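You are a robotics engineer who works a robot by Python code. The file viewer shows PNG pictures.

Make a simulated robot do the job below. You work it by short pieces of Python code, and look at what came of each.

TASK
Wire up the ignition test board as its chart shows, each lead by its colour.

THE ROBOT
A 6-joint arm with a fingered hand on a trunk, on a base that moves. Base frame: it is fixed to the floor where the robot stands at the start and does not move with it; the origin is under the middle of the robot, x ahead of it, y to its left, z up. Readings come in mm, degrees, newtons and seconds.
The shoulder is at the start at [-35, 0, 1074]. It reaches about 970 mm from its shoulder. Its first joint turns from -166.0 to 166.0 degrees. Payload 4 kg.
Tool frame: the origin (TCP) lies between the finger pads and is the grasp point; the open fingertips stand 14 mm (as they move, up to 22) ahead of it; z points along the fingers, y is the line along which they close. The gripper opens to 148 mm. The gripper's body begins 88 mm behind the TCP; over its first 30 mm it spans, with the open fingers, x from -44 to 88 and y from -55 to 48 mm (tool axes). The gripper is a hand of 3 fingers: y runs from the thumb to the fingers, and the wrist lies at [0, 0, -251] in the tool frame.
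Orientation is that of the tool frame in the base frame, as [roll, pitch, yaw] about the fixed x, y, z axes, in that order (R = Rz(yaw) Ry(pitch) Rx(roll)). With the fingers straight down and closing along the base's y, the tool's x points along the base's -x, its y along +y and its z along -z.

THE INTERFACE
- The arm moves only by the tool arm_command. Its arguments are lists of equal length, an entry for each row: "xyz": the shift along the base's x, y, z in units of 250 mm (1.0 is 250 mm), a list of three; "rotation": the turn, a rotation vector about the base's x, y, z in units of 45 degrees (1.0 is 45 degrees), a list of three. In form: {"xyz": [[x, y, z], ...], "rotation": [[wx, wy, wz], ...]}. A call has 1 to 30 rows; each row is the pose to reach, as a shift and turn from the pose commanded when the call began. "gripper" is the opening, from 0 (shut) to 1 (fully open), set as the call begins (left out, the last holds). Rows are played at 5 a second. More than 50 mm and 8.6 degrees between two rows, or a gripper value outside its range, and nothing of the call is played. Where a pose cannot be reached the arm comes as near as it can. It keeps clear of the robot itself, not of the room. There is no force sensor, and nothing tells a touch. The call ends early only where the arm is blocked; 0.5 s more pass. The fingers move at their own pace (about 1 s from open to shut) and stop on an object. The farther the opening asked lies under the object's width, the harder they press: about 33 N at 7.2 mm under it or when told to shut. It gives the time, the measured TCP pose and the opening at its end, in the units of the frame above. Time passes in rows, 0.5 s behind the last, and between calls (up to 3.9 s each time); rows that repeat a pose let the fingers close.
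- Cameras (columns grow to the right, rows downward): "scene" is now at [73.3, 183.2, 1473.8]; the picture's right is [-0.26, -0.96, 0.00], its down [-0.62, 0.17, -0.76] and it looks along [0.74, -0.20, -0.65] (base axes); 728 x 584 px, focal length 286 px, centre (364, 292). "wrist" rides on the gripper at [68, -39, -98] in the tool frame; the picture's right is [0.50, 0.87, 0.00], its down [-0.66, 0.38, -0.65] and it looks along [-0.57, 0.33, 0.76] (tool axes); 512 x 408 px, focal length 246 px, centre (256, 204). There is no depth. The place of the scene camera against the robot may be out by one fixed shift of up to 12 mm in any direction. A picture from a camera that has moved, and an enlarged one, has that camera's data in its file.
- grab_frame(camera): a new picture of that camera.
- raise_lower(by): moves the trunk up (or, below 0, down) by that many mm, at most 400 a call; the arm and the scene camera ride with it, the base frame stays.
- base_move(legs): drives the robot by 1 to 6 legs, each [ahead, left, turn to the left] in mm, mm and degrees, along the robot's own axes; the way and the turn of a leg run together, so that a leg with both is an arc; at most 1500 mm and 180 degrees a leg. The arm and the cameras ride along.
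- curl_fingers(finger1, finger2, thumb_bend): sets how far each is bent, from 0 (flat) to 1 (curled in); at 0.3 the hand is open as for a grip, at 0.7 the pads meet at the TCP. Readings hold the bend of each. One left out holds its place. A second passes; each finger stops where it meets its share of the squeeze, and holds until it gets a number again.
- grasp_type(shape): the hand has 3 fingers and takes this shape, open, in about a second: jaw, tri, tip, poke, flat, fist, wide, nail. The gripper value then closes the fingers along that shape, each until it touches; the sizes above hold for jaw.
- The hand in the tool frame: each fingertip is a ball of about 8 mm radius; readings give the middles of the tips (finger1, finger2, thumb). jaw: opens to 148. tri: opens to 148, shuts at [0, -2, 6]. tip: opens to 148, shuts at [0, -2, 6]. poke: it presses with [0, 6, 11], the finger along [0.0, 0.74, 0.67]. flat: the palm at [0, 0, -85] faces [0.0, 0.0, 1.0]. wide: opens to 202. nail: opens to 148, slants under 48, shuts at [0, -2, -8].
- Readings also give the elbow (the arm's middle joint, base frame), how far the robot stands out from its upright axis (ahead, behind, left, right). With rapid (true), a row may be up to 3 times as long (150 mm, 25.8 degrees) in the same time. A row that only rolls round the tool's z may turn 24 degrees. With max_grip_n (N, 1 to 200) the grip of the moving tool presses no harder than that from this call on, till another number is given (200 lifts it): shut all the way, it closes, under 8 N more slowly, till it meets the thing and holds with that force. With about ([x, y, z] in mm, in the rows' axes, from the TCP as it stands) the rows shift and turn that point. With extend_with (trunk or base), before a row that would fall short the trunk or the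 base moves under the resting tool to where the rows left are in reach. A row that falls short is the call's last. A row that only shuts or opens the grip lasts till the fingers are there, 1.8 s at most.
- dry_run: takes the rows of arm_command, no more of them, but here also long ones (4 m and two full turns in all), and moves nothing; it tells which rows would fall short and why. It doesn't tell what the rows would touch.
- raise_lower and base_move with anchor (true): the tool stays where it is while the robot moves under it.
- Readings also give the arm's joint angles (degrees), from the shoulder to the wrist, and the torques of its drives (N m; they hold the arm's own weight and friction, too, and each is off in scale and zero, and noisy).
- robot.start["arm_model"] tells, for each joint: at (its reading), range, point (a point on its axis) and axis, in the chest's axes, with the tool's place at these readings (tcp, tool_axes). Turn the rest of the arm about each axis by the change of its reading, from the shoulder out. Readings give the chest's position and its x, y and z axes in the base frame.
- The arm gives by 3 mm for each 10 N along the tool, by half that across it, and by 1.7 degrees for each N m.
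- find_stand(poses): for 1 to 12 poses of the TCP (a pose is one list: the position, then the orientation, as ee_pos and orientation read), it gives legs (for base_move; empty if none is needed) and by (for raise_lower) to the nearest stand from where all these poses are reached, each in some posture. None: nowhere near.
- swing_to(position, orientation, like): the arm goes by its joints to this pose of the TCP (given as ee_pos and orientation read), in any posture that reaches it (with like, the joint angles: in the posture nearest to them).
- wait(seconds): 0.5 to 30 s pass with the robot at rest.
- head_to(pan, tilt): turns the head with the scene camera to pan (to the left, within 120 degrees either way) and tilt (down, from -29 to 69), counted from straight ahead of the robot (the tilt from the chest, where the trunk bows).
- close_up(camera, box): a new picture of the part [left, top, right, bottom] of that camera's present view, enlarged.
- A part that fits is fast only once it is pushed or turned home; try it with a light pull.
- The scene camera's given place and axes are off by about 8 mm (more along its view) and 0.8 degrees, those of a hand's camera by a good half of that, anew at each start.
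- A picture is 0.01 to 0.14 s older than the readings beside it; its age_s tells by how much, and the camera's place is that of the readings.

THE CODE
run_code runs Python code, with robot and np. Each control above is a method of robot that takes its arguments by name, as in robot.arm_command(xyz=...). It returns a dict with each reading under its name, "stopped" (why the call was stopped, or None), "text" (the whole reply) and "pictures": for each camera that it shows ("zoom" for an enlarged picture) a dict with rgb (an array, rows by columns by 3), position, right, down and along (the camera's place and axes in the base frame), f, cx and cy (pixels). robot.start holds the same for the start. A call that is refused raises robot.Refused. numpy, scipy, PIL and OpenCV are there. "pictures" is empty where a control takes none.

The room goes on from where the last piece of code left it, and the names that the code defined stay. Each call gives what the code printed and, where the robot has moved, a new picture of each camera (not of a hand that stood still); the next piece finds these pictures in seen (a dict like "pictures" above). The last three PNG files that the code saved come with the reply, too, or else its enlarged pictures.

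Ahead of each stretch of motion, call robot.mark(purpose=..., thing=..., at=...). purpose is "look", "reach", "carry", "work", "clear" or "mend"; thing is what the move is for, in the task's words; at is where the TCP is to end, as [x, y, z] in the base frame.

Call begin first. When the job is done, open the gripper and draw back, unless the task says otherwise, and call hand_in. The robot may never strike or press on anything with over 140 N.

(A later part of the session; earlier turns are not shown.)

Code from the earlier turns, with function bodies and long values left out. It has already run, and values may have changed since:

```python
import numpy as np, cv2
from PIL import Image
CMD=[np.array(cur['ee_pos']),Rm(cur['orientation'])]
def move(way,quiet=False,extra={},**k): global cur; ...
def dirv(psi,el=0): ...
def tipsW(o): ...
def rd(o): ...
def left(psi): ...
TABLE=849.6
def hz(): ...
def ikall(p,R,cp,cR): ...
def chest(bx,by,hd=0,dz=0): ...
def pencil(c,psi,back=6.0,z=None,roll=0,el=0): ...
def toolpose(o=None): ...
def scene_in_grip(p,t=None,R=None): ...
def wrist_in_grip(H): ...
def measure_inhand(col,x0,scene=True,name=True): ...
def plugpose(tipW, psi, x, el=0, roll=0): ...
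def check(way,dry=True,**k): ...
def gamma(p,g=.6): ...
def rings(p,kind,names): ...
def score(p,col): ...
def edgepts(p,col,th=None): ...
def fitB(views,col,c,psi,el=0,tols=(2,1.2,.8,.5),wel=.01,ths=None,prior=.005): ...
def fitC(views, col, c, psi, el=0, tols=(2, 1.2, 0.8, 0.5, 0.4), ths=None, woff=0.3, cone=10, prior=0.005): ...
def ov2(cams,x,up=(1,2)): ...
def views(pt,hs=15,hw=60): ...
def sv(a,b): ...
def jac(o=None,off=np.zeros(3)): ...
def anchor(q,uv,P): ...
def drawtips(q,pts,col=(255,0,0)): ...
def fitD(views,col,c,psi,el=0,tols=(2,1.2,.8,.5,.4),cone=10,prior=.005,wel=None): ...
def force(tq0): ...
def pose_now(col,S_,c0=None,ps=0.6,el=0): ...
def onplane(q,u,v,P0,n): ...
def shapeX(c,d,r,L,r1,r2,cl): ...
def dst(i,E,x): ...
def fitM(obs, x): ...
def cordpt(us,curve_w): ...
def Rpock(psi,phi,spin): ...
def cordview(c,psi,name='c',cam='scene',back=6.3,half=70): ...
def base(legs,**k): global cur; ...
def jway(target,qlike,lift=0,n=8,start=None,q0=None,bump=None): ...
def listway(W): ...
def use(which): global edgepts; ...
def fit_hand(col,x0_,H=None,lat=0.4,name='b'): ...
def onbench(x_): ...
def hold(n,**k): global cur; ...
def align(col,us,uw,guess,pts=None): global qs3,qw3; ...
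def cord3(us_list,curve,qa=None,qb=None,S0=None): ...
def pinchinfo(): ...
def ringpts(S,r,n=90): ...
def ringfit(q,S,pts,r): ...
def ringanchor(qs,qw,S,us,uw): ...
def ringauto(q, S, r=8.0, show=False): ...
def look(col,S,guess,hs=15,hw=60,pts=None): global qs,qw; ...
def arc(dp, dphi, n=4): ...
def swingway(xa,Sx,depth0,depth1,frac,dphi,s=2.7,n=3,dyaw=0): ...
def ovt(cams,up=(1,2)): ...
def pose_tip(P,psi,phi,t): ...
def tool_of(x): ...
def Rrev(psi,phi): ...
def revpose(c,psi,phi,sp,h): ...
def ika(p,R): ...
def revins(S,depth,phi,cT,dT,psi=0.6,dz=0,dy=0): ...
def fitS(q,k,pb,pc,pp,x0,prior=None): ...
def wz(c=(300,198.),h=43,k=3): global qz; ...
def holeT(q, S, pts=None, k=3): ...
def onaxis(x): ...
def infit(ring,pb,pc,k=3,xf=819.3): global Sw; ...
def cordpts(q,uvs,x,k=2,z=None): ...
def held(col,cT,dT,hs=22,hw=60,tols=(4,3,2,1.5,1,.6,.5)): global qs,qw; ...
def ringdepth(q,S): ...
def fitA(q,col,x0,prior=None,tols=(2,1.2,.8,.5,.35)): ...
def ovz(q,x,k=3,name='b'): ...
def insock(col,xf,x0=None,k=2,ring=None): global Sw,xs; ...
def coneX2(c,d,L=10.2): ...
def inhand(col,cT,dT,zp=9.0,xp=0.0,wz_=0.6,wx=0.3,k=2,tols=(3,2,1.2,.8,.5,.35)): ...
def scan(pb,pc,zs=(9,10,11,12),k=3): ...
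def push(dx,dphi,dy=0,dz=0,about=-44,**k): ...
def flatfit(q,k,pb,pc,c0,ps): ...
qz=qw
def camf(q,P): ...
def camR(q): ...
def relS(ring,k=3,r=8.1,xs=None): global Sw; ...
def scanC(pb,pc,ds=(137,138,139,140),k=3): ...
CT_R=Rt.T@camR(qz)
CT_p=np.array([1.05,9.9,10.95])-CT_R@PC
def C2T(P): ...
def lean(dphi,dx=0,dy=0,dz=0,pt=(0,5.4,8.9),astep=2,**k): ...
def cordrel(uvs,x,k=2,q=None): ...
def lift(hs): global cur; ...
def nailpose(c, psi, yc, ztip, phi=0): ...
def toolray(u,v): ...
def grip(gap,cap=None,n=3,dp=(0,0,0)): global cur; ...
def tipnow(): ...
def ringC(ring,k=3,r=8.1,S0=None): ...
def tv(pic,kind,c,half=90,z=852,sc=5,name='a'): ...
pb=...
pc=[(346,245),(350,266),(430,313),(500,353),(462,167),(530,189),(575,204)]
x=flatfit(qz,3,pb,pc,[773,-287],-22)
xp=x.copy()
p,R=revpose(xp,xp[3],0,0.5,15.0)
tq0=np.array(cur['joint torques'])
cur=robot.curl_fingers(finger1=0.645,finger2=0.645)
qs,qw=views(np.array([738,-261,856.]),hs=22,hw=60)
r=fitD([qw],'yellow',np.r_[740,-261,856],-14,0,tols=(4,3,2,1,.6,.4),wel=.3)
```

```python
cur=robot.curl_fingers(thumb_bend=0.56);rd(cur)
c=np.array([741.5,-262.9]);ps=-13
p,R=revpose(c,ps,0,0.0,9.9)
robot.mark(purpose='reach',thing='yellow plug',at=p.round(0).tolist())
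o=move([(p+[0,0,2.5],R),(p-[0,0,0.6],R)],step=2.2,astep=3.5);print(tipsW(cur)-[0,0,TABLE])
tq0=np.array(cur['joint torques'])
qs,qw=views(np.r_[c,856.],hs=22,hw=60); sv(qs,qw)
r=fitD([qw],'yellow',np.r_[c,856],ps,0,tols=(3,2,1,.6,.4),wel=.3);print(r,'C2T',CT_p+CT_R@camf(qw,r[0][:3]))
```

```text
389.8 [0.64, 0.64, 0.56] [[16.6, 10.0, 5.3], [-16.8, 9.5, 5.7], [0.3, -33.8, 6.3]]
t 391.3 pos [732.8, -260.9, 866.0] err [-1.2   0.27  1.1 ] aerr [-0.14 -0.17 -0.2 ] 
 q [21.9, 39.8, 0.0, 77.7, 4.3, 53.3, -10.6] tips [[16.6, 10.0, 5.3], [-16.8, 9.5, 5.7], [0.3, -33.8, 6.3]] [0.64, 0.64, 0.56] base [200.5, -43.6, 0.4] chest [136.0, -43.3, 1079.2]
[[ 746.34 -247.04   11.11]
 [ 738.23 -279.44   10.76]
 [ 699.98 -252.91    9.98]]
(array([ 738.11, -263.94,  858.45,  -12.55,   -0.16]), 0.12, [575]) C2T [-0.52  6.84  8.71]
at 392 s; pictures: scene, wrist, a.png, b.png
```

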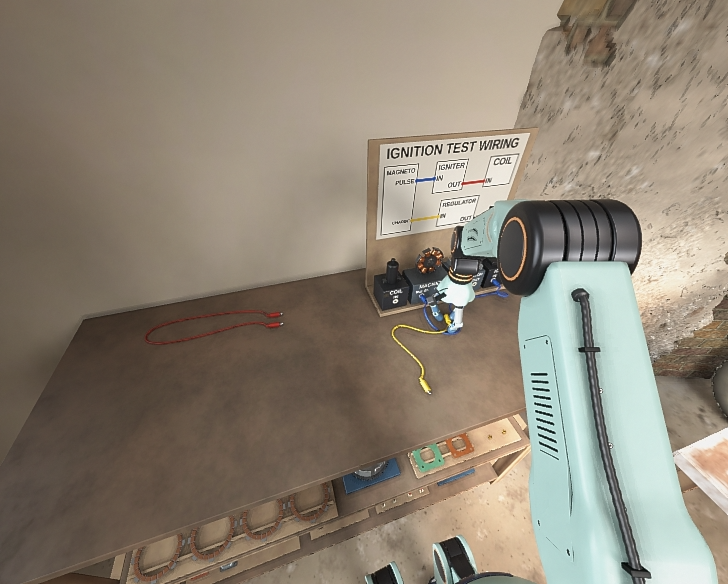

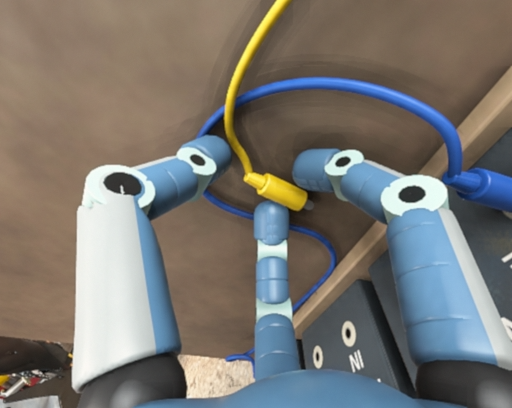

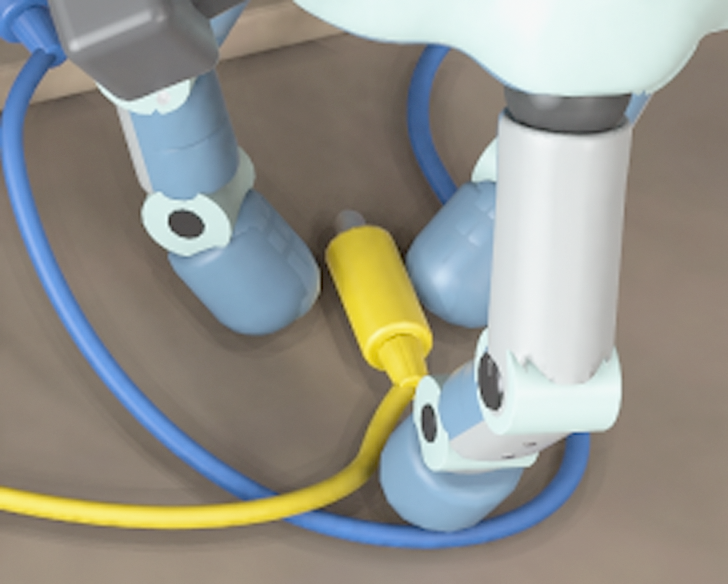

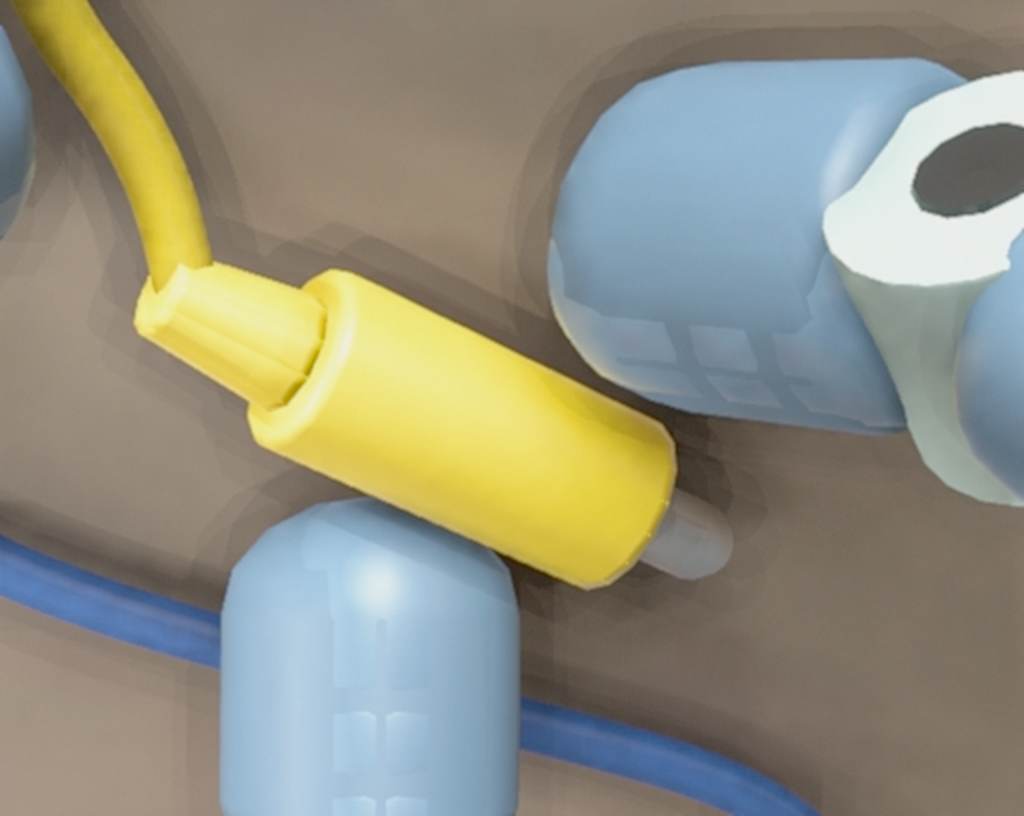

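```python
cur=robot.curl_fingers(finger1=0.68,finger2=0.68);rd(cur)
print(cur['ee_pos'],'F',force(tq0));print(tipsW(cur)-[0,0,TABLE])
robot.mark(purpose='carry',thing='yellow plug onto the blue cord as a prop',at=[693,-241,868])
lift((1.5,3,5,8,12))
wz((282,194),60,3)
```

```text
392.8 [0.67, 0.67, 0.56] [[12.0, 5.1, 6.5], [-11.6, 5.8, 6.8], [0.3, -33.8, 6.3]]
[733.1, -261.3, 866.5] F [-0.3  1.  -2.5]
[[ 740.85 -250.82   10.38]
 [ 736.11 -273.95   10.17]
 [ 700.3  -253.26   10.42]]
394.2 [0.67, 0.67, 0.56] [[12.0, 5.1, 6.5], [-11.1, 6.3, 6.8], [0.3, -33.8, 6.3]]
[733.2, -260.4, 878.4] F [-0.1  0.6  0.6]
[[ 740.94 -249.91   22.3 ]
 [ 736.8  -272.67   22.04]
 [ 700.39 -252.35   22.38]]
at 394 s; pictures: scene, wrist, b.png
```

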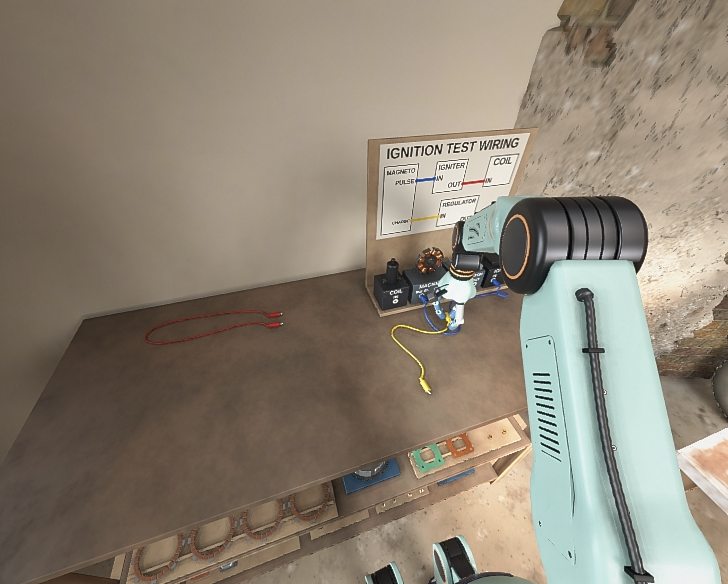

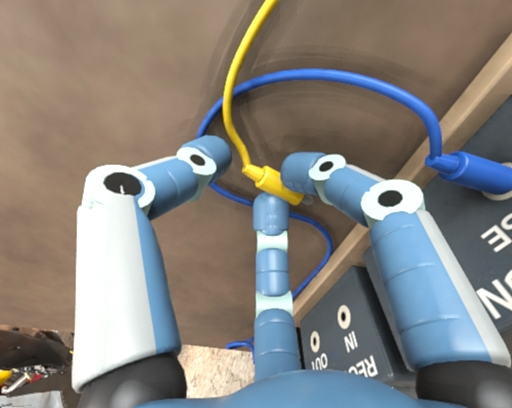

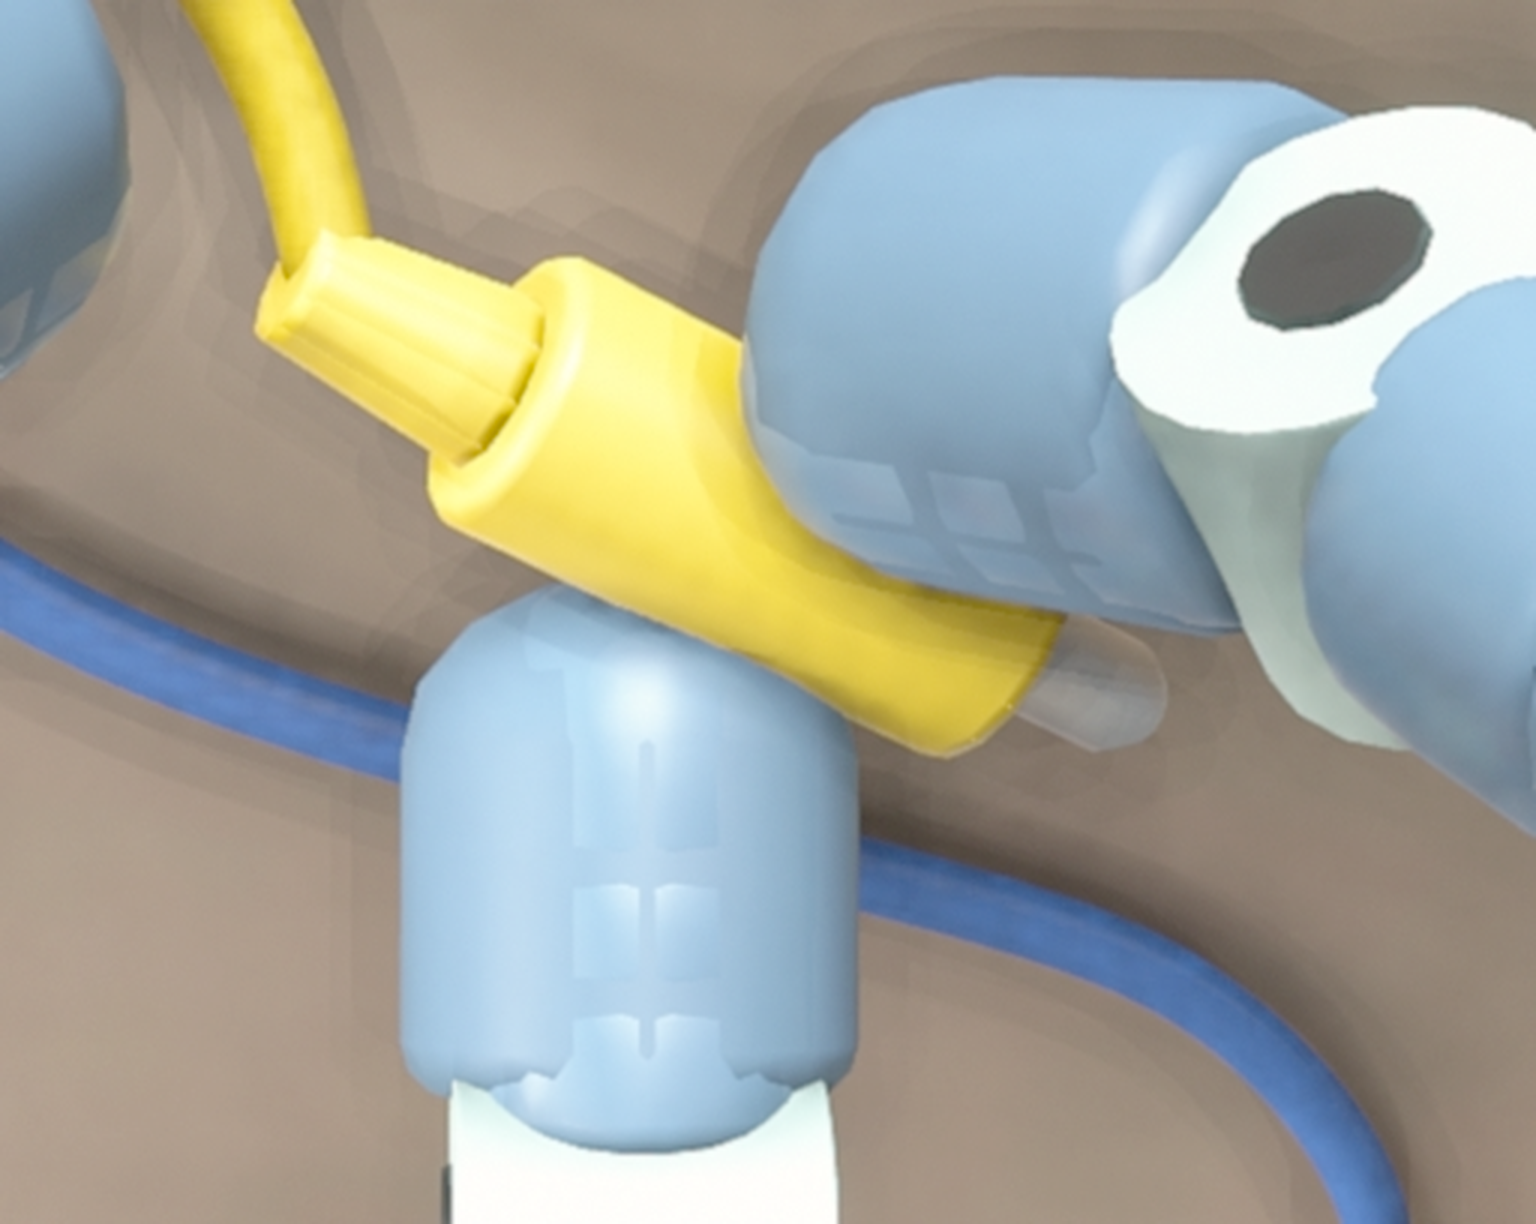

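```python
pb=[(429,465),(431,500),(447,523),(540,567),(640,614),(740,658),(840,712),(925,754),(950,756),(990,732),(1025,688),(1058,630),(740,341),(660,301),(585,260),(555,259),(530,272)]
pc=[(257,310),(260,335),(340,385),(415,435),(378,237),(440,259),(500,280)]
t,Rt=toolpose();x0=np.r_[t+Rt@[1,6,10],-13,0]
res=scanC(pb,pc,ds=(136,137))
x=res[0];PC=camf(qz,x[:3]);DC=camR(qz).T@dirv(x[3],x[4])
R=Rrev(-25,0);p=np.array([700.3,-244.4,0])-6.0*dirv(-25);p[2]=874
o=move([(p,R)],step=10,astep=4)
wz((270,185),90,2)
tv(robot.grab_frame(camera='wrist')['pictures']['wrist'],'wrist',[700,-245],half=45,sc=10,name='c')
tv(robot.close_up(camera='scene',box=[400,300,480,364])['pictures']['zoom'],'scene',[700,-245],half=45,sc=10,name='a')
print(tipnow())
```

```text
None [-13.67   1.06] 0.103 cam [ 13.72  -9.89 136.59] tool [ 1.63  4.6  10.49] cone end [  1.8  -18.6   10.79] tip-S [-58.75   6.39 -25.16]
136 [-14.58  -0.49] 0.103 cam [ 13.68  -9.84 136.02] tool [ 1.89  4.39 10.02] cone end [  2.43 -18.8    9.69] tip-S [-58.98   6.35 -25.3 ]
137 [-13.04   2.15] 0.103 cam [ 13.75  -9.92 136.98] tool [ 1.45  4.74 10.81] cone end [  1.36 -18.45  11.55] tip-S [-58.61   6.42 -25.06]
t 395.7 pos [694.6, -242.5, 873.7] err [-0.26 -0.64 -0.3 ] aerr [-0.22 -0.01  0.  ] 
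 q [21.4, 33.3, 0.0, 89.1, 4.4, 48.6, 1.2] tips [[12.0, 5.1, 6.5], [-11.1, 6.3, 6.8], [0.3, -33.8, 6.3]] [0.67, 0.67, 0.56] base [200.5, -43.6, 0.4] chest [135.8, -43.3, 1079.2]
(array([ 697.8 , -243.29,  863.53]), array([ 0.9 , -0.43,  0.02]), array([ 717.85, -252.8 ,  863.88]))
at 396 s; pictures: scene, wrist, b.png, c.png, a.png
```

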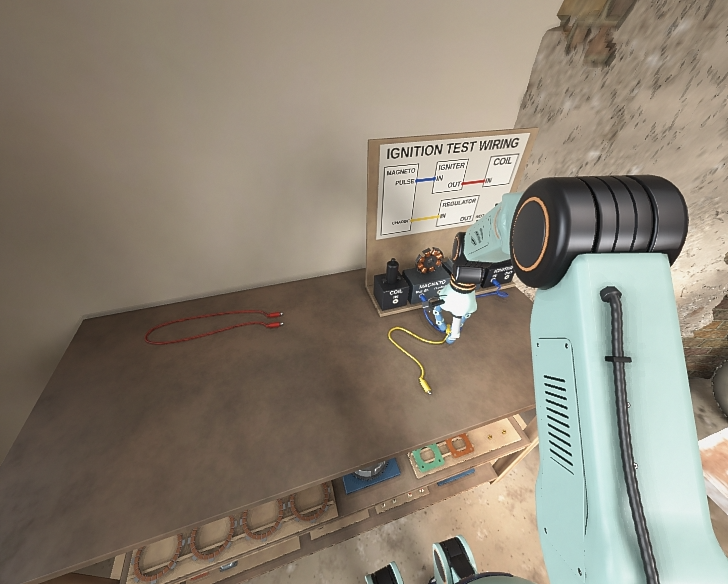

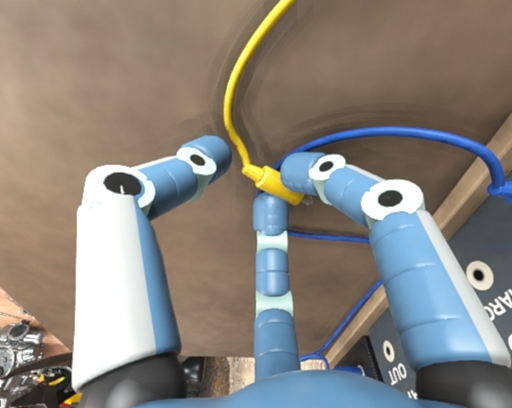

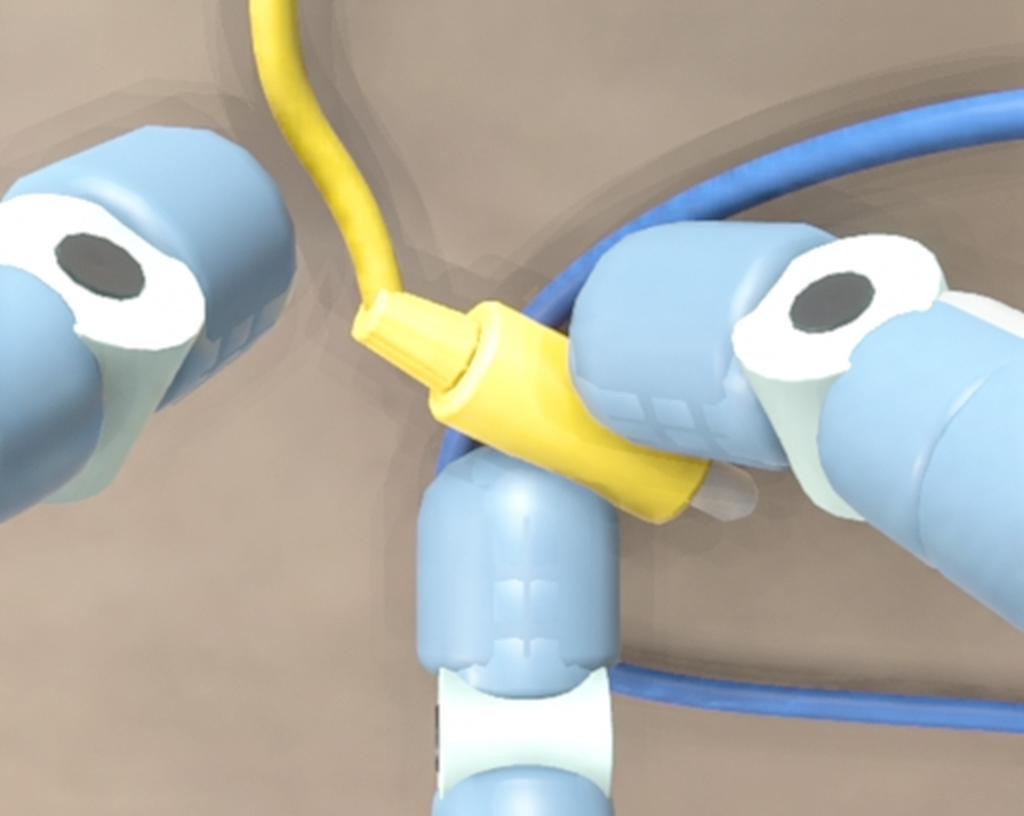

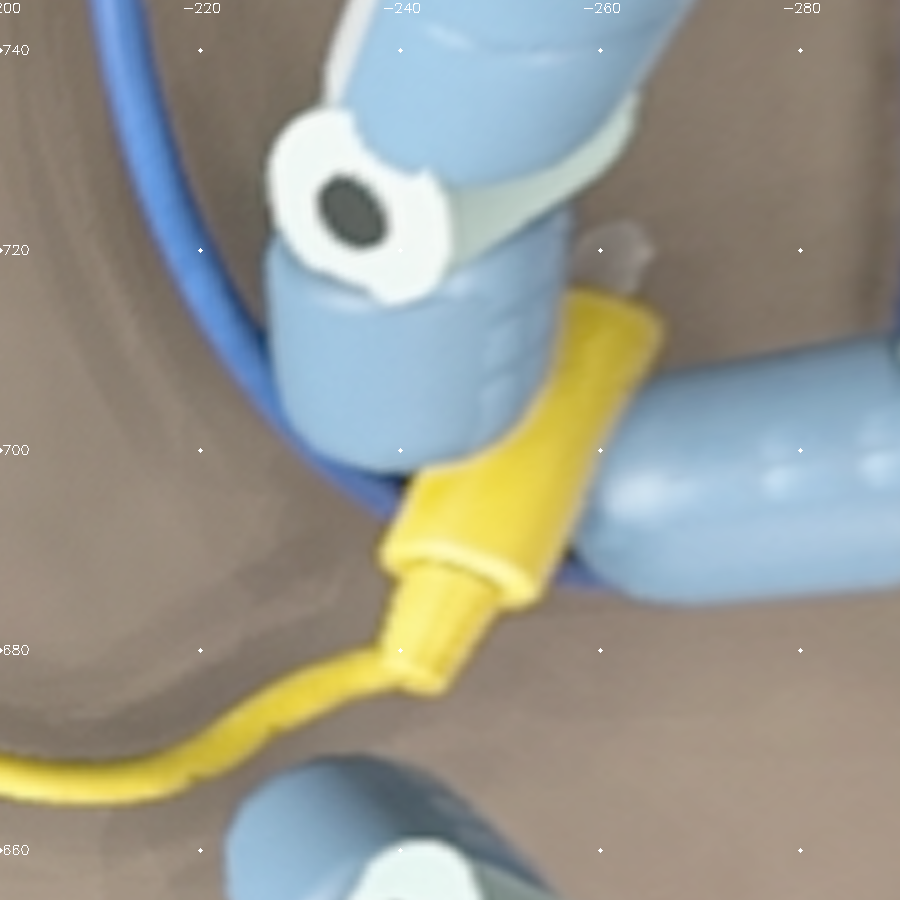

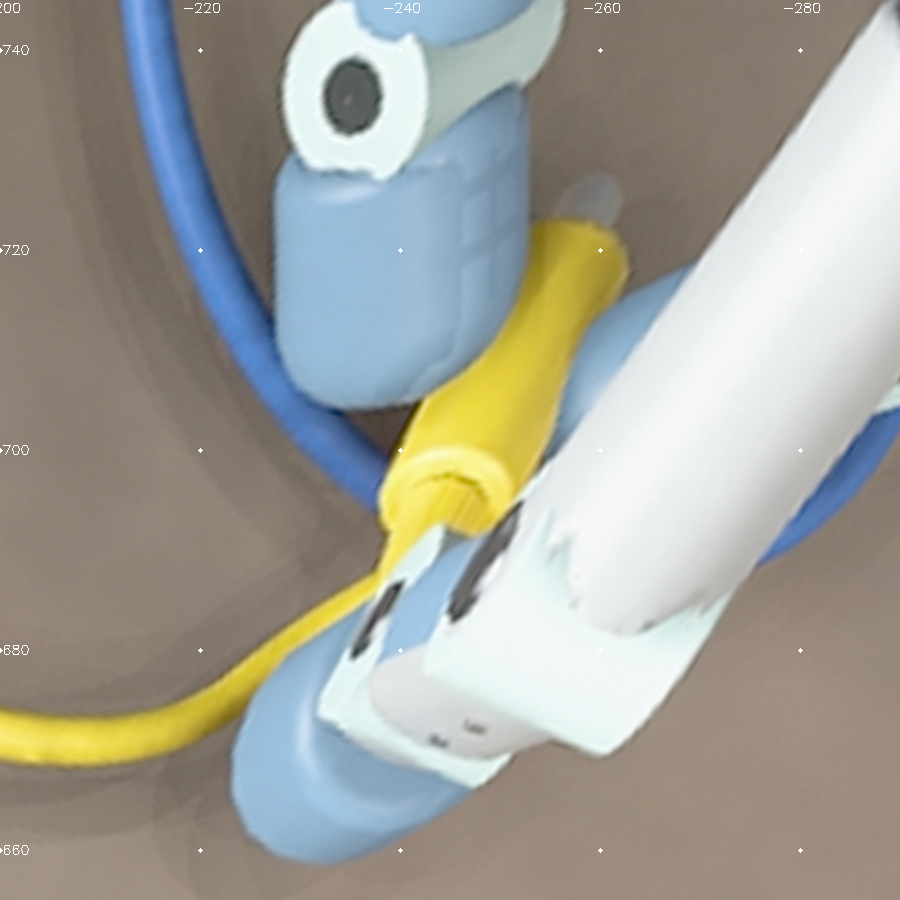

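```python
tq0=np.array(cur['joint torques'])
p=CMD[0]+3.5*dirv(-25)
o=move([(p+[0,0,-2],CMD[1]),(p+[0,0,-5.2],CMD[1])],step=1.8);print('F',force(tq0));print(tipsW(cur)-[0,0,TABLE])
wz((276,190),70,2);Image.open('b.png').save('a.png')
cur=robot.curl_fingers(finger1=0.652,finger2=0.652);rd(cur);print(cur['ee_pos'],'F',force(tq0))
wz((276,190),70,3)
```

```text
t 397.2 pos [698.3, -243.0, 869.2] err [0.27 0.34 0.4 ] aerr [-0.22 -0.01  0.  ] 
 q [21.5, 34.2, 0.0, 88.3, 4.4, 48.6, 1.1] tips [[12.0, 5.1, 6.5], [-11.1, 6.3, 6.8], [0.3, -33.8, 6.3]] [0.67, 0.67, 0.56] base [200.5, -43.6, 0.4] chest [135.9, -43.3, 1079.2]
F [-0.2  0.  -0.5]
[[ 707.99 -234.31   13.07]
 [ 699.32 -255.75   12.85]
 [ 667.79 -228.47   13.24]]
398.1 [0.65, 0.65, 0.56] [[13.8, 8.6, 6.1], [-15.3, 7.9, 6.2], [0.3, -33.8, 6.3]]
[698.1, -243.0, 869.1] F [-0.2 -0.3  0.7]
at 398 s; pictures: scene, wrist, a.png, b.png
```

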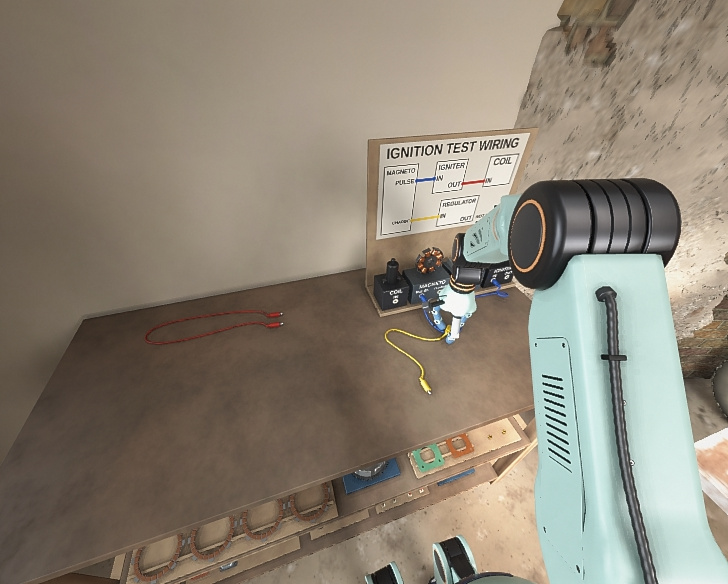

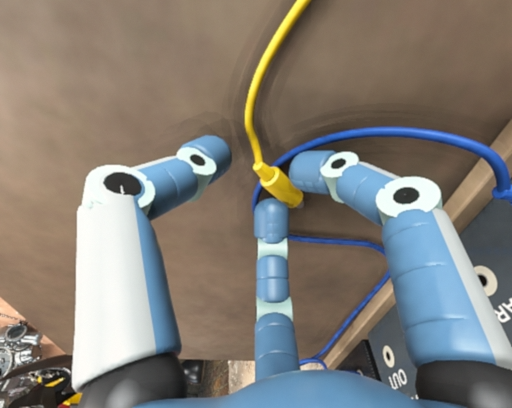

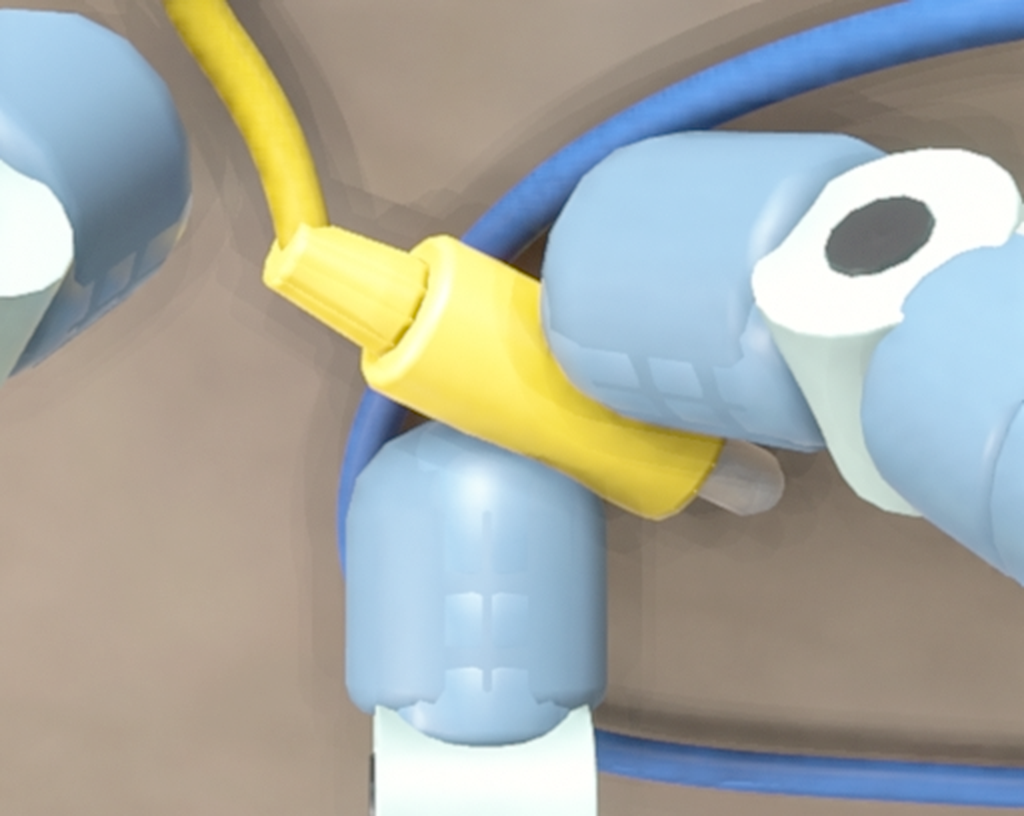

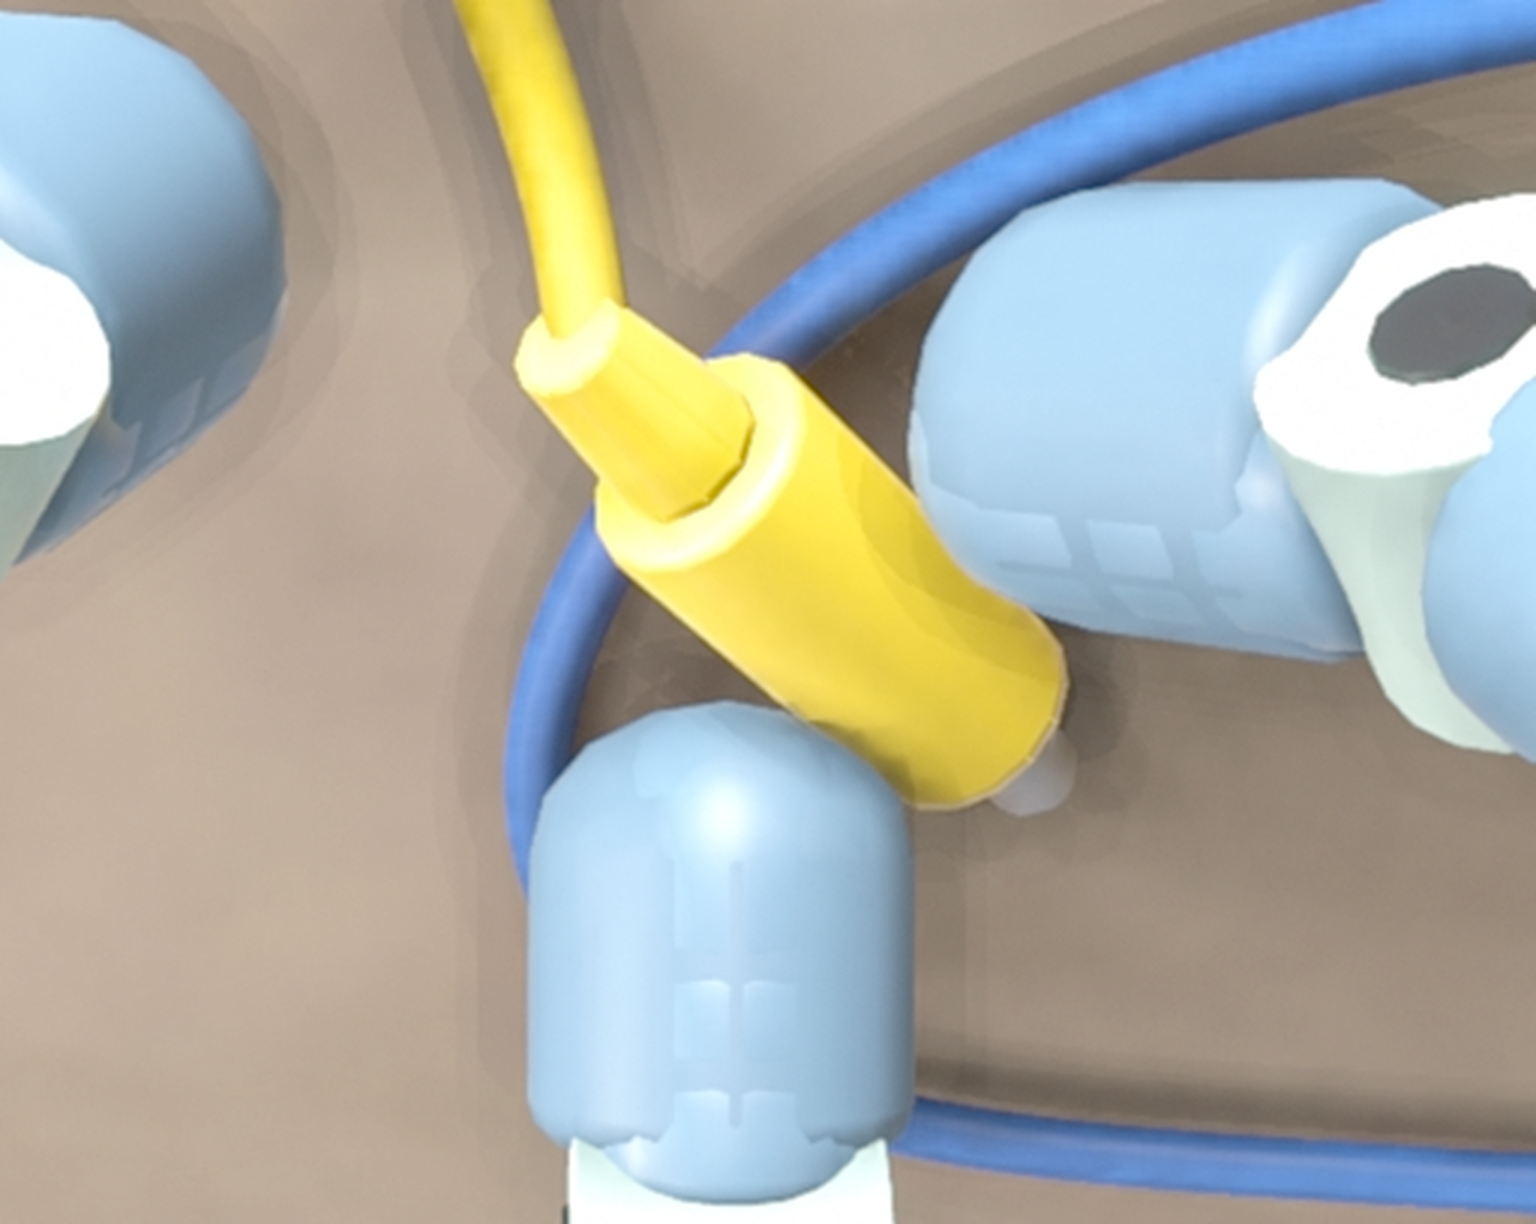

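```python
pb=[(596,495),(598,530),(620,570),(700,637),(780,703),(915,806),(950,809),(995,792),(1035,757),(1062,710),(1066,670),(1045,622),(915,497),(850,427),(790,367),(750,354),(715,360)]
pc=[(516,360),(522,388),(560,437),(590,473),(615,300),(660,330),(700,355)]
t,Rt=toolpose();x0=np.r_[702,-245,858,-42,-10]
x,fu=fitS(qz,3,pb,pc,[],x0);print(x,np.sqrt((fu**2).mean()));tool_of(x)
x2,fu=fitS(qz,3,pb,pc,[],x0,prior=lambda x:[(x[2]+12.3*np.sin(np.radians(x[4]))-856.1)*1.5]);print(x2,np.sqrt((fu**2).mean()));tool_of(x2);print('C2T',C2T(x2[:3]));xp=x2.copy()
cordrel([(1000,195),(880,262),(770,345),(570,590),(545,700),(535,790)],xp,k=3,q=qz)
for f in tipsW(cur): print('tip along',(f-xp[:3])@dirv(xp[3]),'left',(f-xp[:3])@left(xp[3]))
```

```text
[ 702.98 -243.73  860.91  -47.01  -13.85] 0.06291796421078703
plug in tool [1.43 4.71 8.19] [-0.36  0.9   0.24] tip above bench 5.833378860498442
[ 703.42 -245.38  858.61  -45.91  -11.49] 0.11368529617979684
plug in tool [ 0.12  5.81 10.5 ] [-0.35  0.92  0.2 ] tip above bench 4.4435968553164
C2T [1.32 5.94 9.88]
[ 708.4 -226.   852. ] along -10.5 left 17.1
[ 703.3 -230.1  852. ] along -11.0 left 10.6
[ 698.7 -235.3  852. ] along -10.5 left 3.6
[ 690.4 -251.6  852. ] along -4.6 left -13.7
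[ 689.8 -259.3  852. ] along 0.5 left -19.5
[ 689.8 -266.   852. ] along 5.4 left -24.1
tip along -2.28684114815004 left 13.783254230102656
tip along 7.44435981372418 left -13.650552062721044
tip along -37.07656525625787 left -13.959738104758767
at 398 s; pictures: none, as the robot has not moved
```

```python
c=np.array([703.2,-244.9]);ps=-45
p,R=revpose(c,ps,-7,1.5,9.9);print(p)
pm,Rm_=revpose(c,ps+2,-5,1.5,12.8)
robot.mark(purpose='reach',thing='yellow plug, deeper grip',at=p.round(0).tolist())
o=move([(pm,Rm_),(p-[0,0,0.6],R)],step=2.2,astep=4);print(tipsW(cur)-[0,0,TABLE])
tq0=np.array(cur['joint torques'])
wz((276,190),70,3)
r=fitD([qz],'yellow',xp[:3],xp[3],xp[4],tols=(3,2,1,.6,.4));print(r,'C2T',C2T(r[0][:3]))
qs,_=views(xp[:3],hs=22);Image.fromarray(gamma(qs)).save('a.png')
```

```text
[ 699.37 -241.07  866.39]
t 400.2 pos [699.6, -240.7, 867.6] err [0.23 0.37 1.81] aerr [-0.21  0.21  0.1 ] 
 q [22.4, 38.5, 0.0, 80.6, 7.2, 58.6, 18.8] tips [[13.8, 8.6, 6.1], [-15.4, 7.5, 5.1], [0.3, -33.8, 6.3]] [0.65, 0.65, 0.56] base [200.5, -43.6, 0.4] chest [135.8, -43.3, 1079.2]
[[ 714.83 -236.45   10.83]
 [ 693.54 -256.45   12.1 ]
 [ 675.5  -216.27   15.86]]
(array([ 704.73, -244.4 ,  859.99,  -47.49,  -13.48]), 0.11, [436]) C2T [1.47 7.4  6.87]
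at 400 s; pictures: scene, wrist, b.png, a.png
```

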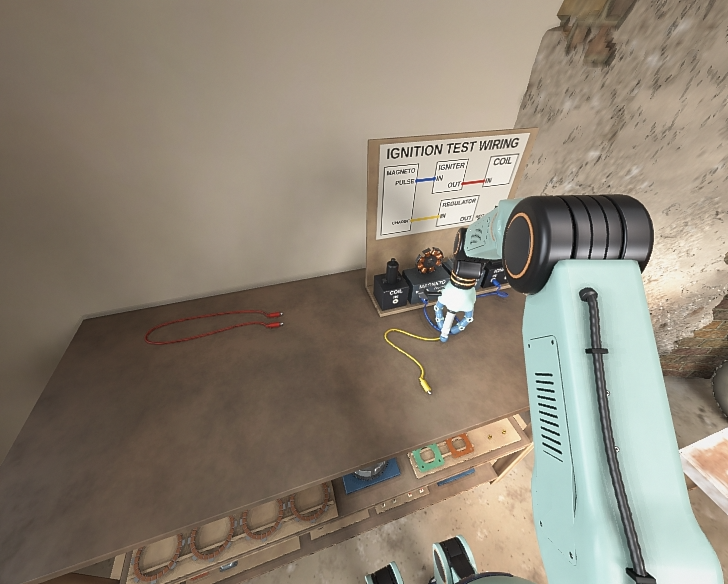

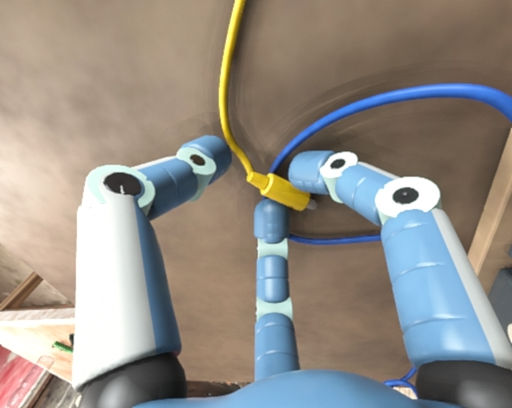

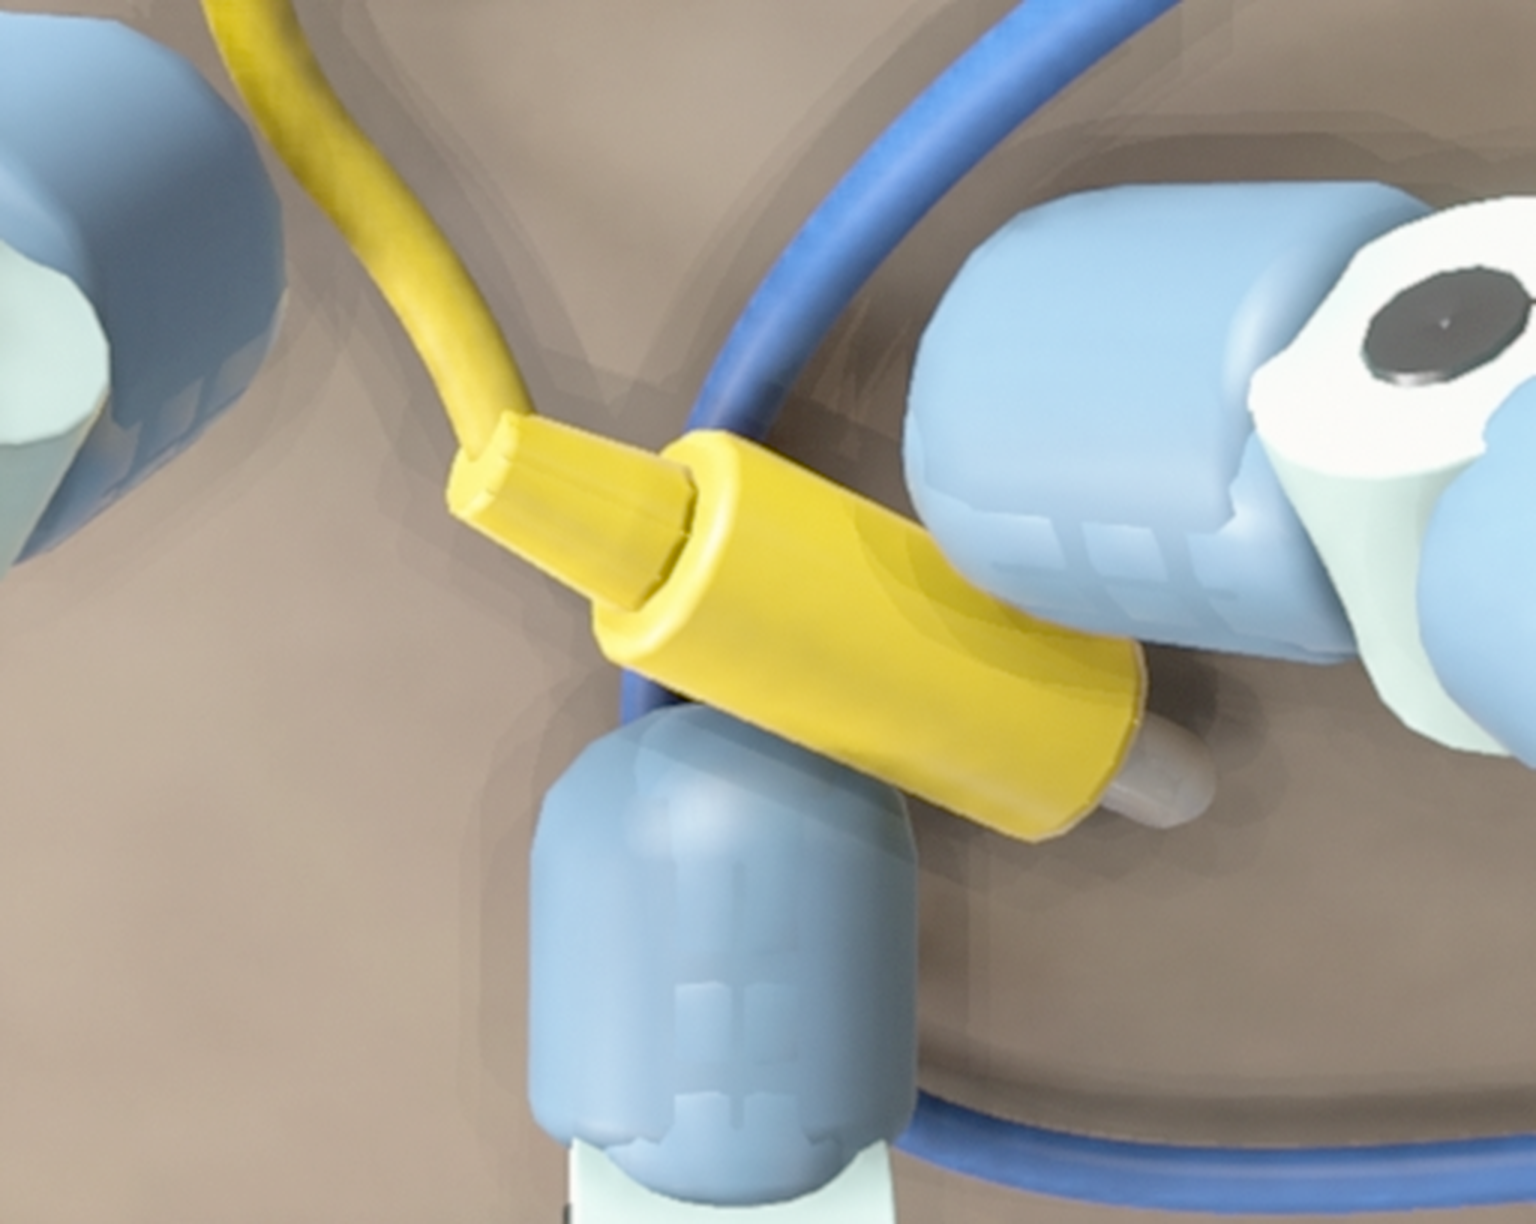

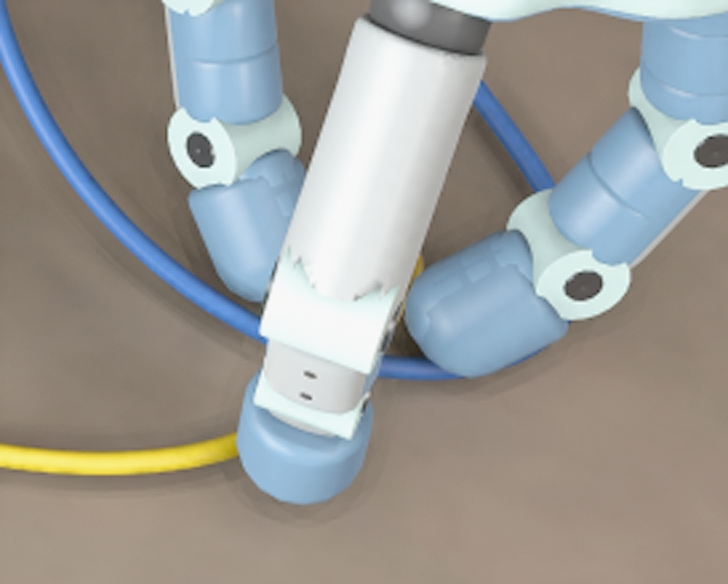

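```python
o=move([(CMD[0]+1.6*dirv(-45)+0.5*left(-45)+[0,0,-0.3],CMD[1])],step=1.0);print('F',force(tq0));print(tipsW(cur)-[0,0,TABLE])
wz((276,190),70,2);Image.open('b.png').save('a.png')
r=fitD([qz],'yellow',r[0][:3],r[0][3],r[0][4],tols=(3,2,1,.6,.4));print(r,'C2T',C2T(r[0][:3]))
cur=robot.curl_fingers(finger1=0.68,finger2=0.68);rd(cur)
print(cur['ee_pos'],'F',force(tq0));print(tipsW(cur)-[0,0,TABLE])
wz((276,190),70,3)
```

```text
t 401.0 pos [699.4, -243.0, 867.7] err [-1.46 -1.15  2.21] aerr [-0.21  0.21  0.1 ] 
 q [22.4, 38.7, 0.0, 80.2, 7.1, 58.8, 18.8] tips [[13.8, 8.6, 6.1], [-15.2, 7.2, 4.6], [0.3, -33.8, 6.3]] [0.65, 0.66, 0.56] base [200.5, -43.6, 0.4] chest [135.7, -43.3, 1079.2]
F [ 0.9  0.6 -0.3]
[[ 714.63 -238.75   10.93]
 [ 693.32 -258.44   12.74]
 [ 675.3  -218.57   15.96]]
(array([ 703.93, -244.66,  858.87,  -47.39,  -13.25]), 0.1, [450]) C2T [1.18 6.32 6.75]
402.0 [0.67, 0.66, 0.56] [[11.3, 6.0, 6.5], [-13.0, 7.2, 7.5], [0.3, -33.8, 6.3]]
[700.9, -242.5, 868.6] F [ 1.8  2.9 -5.3]
[[ 712.52 -238.21   11.76]
 [ 696.09 -256.16   10.79]
 [ 676.84 -218.04   16.74]]
at 402 s; pictures: scene, wrist, a.png, b.png
```

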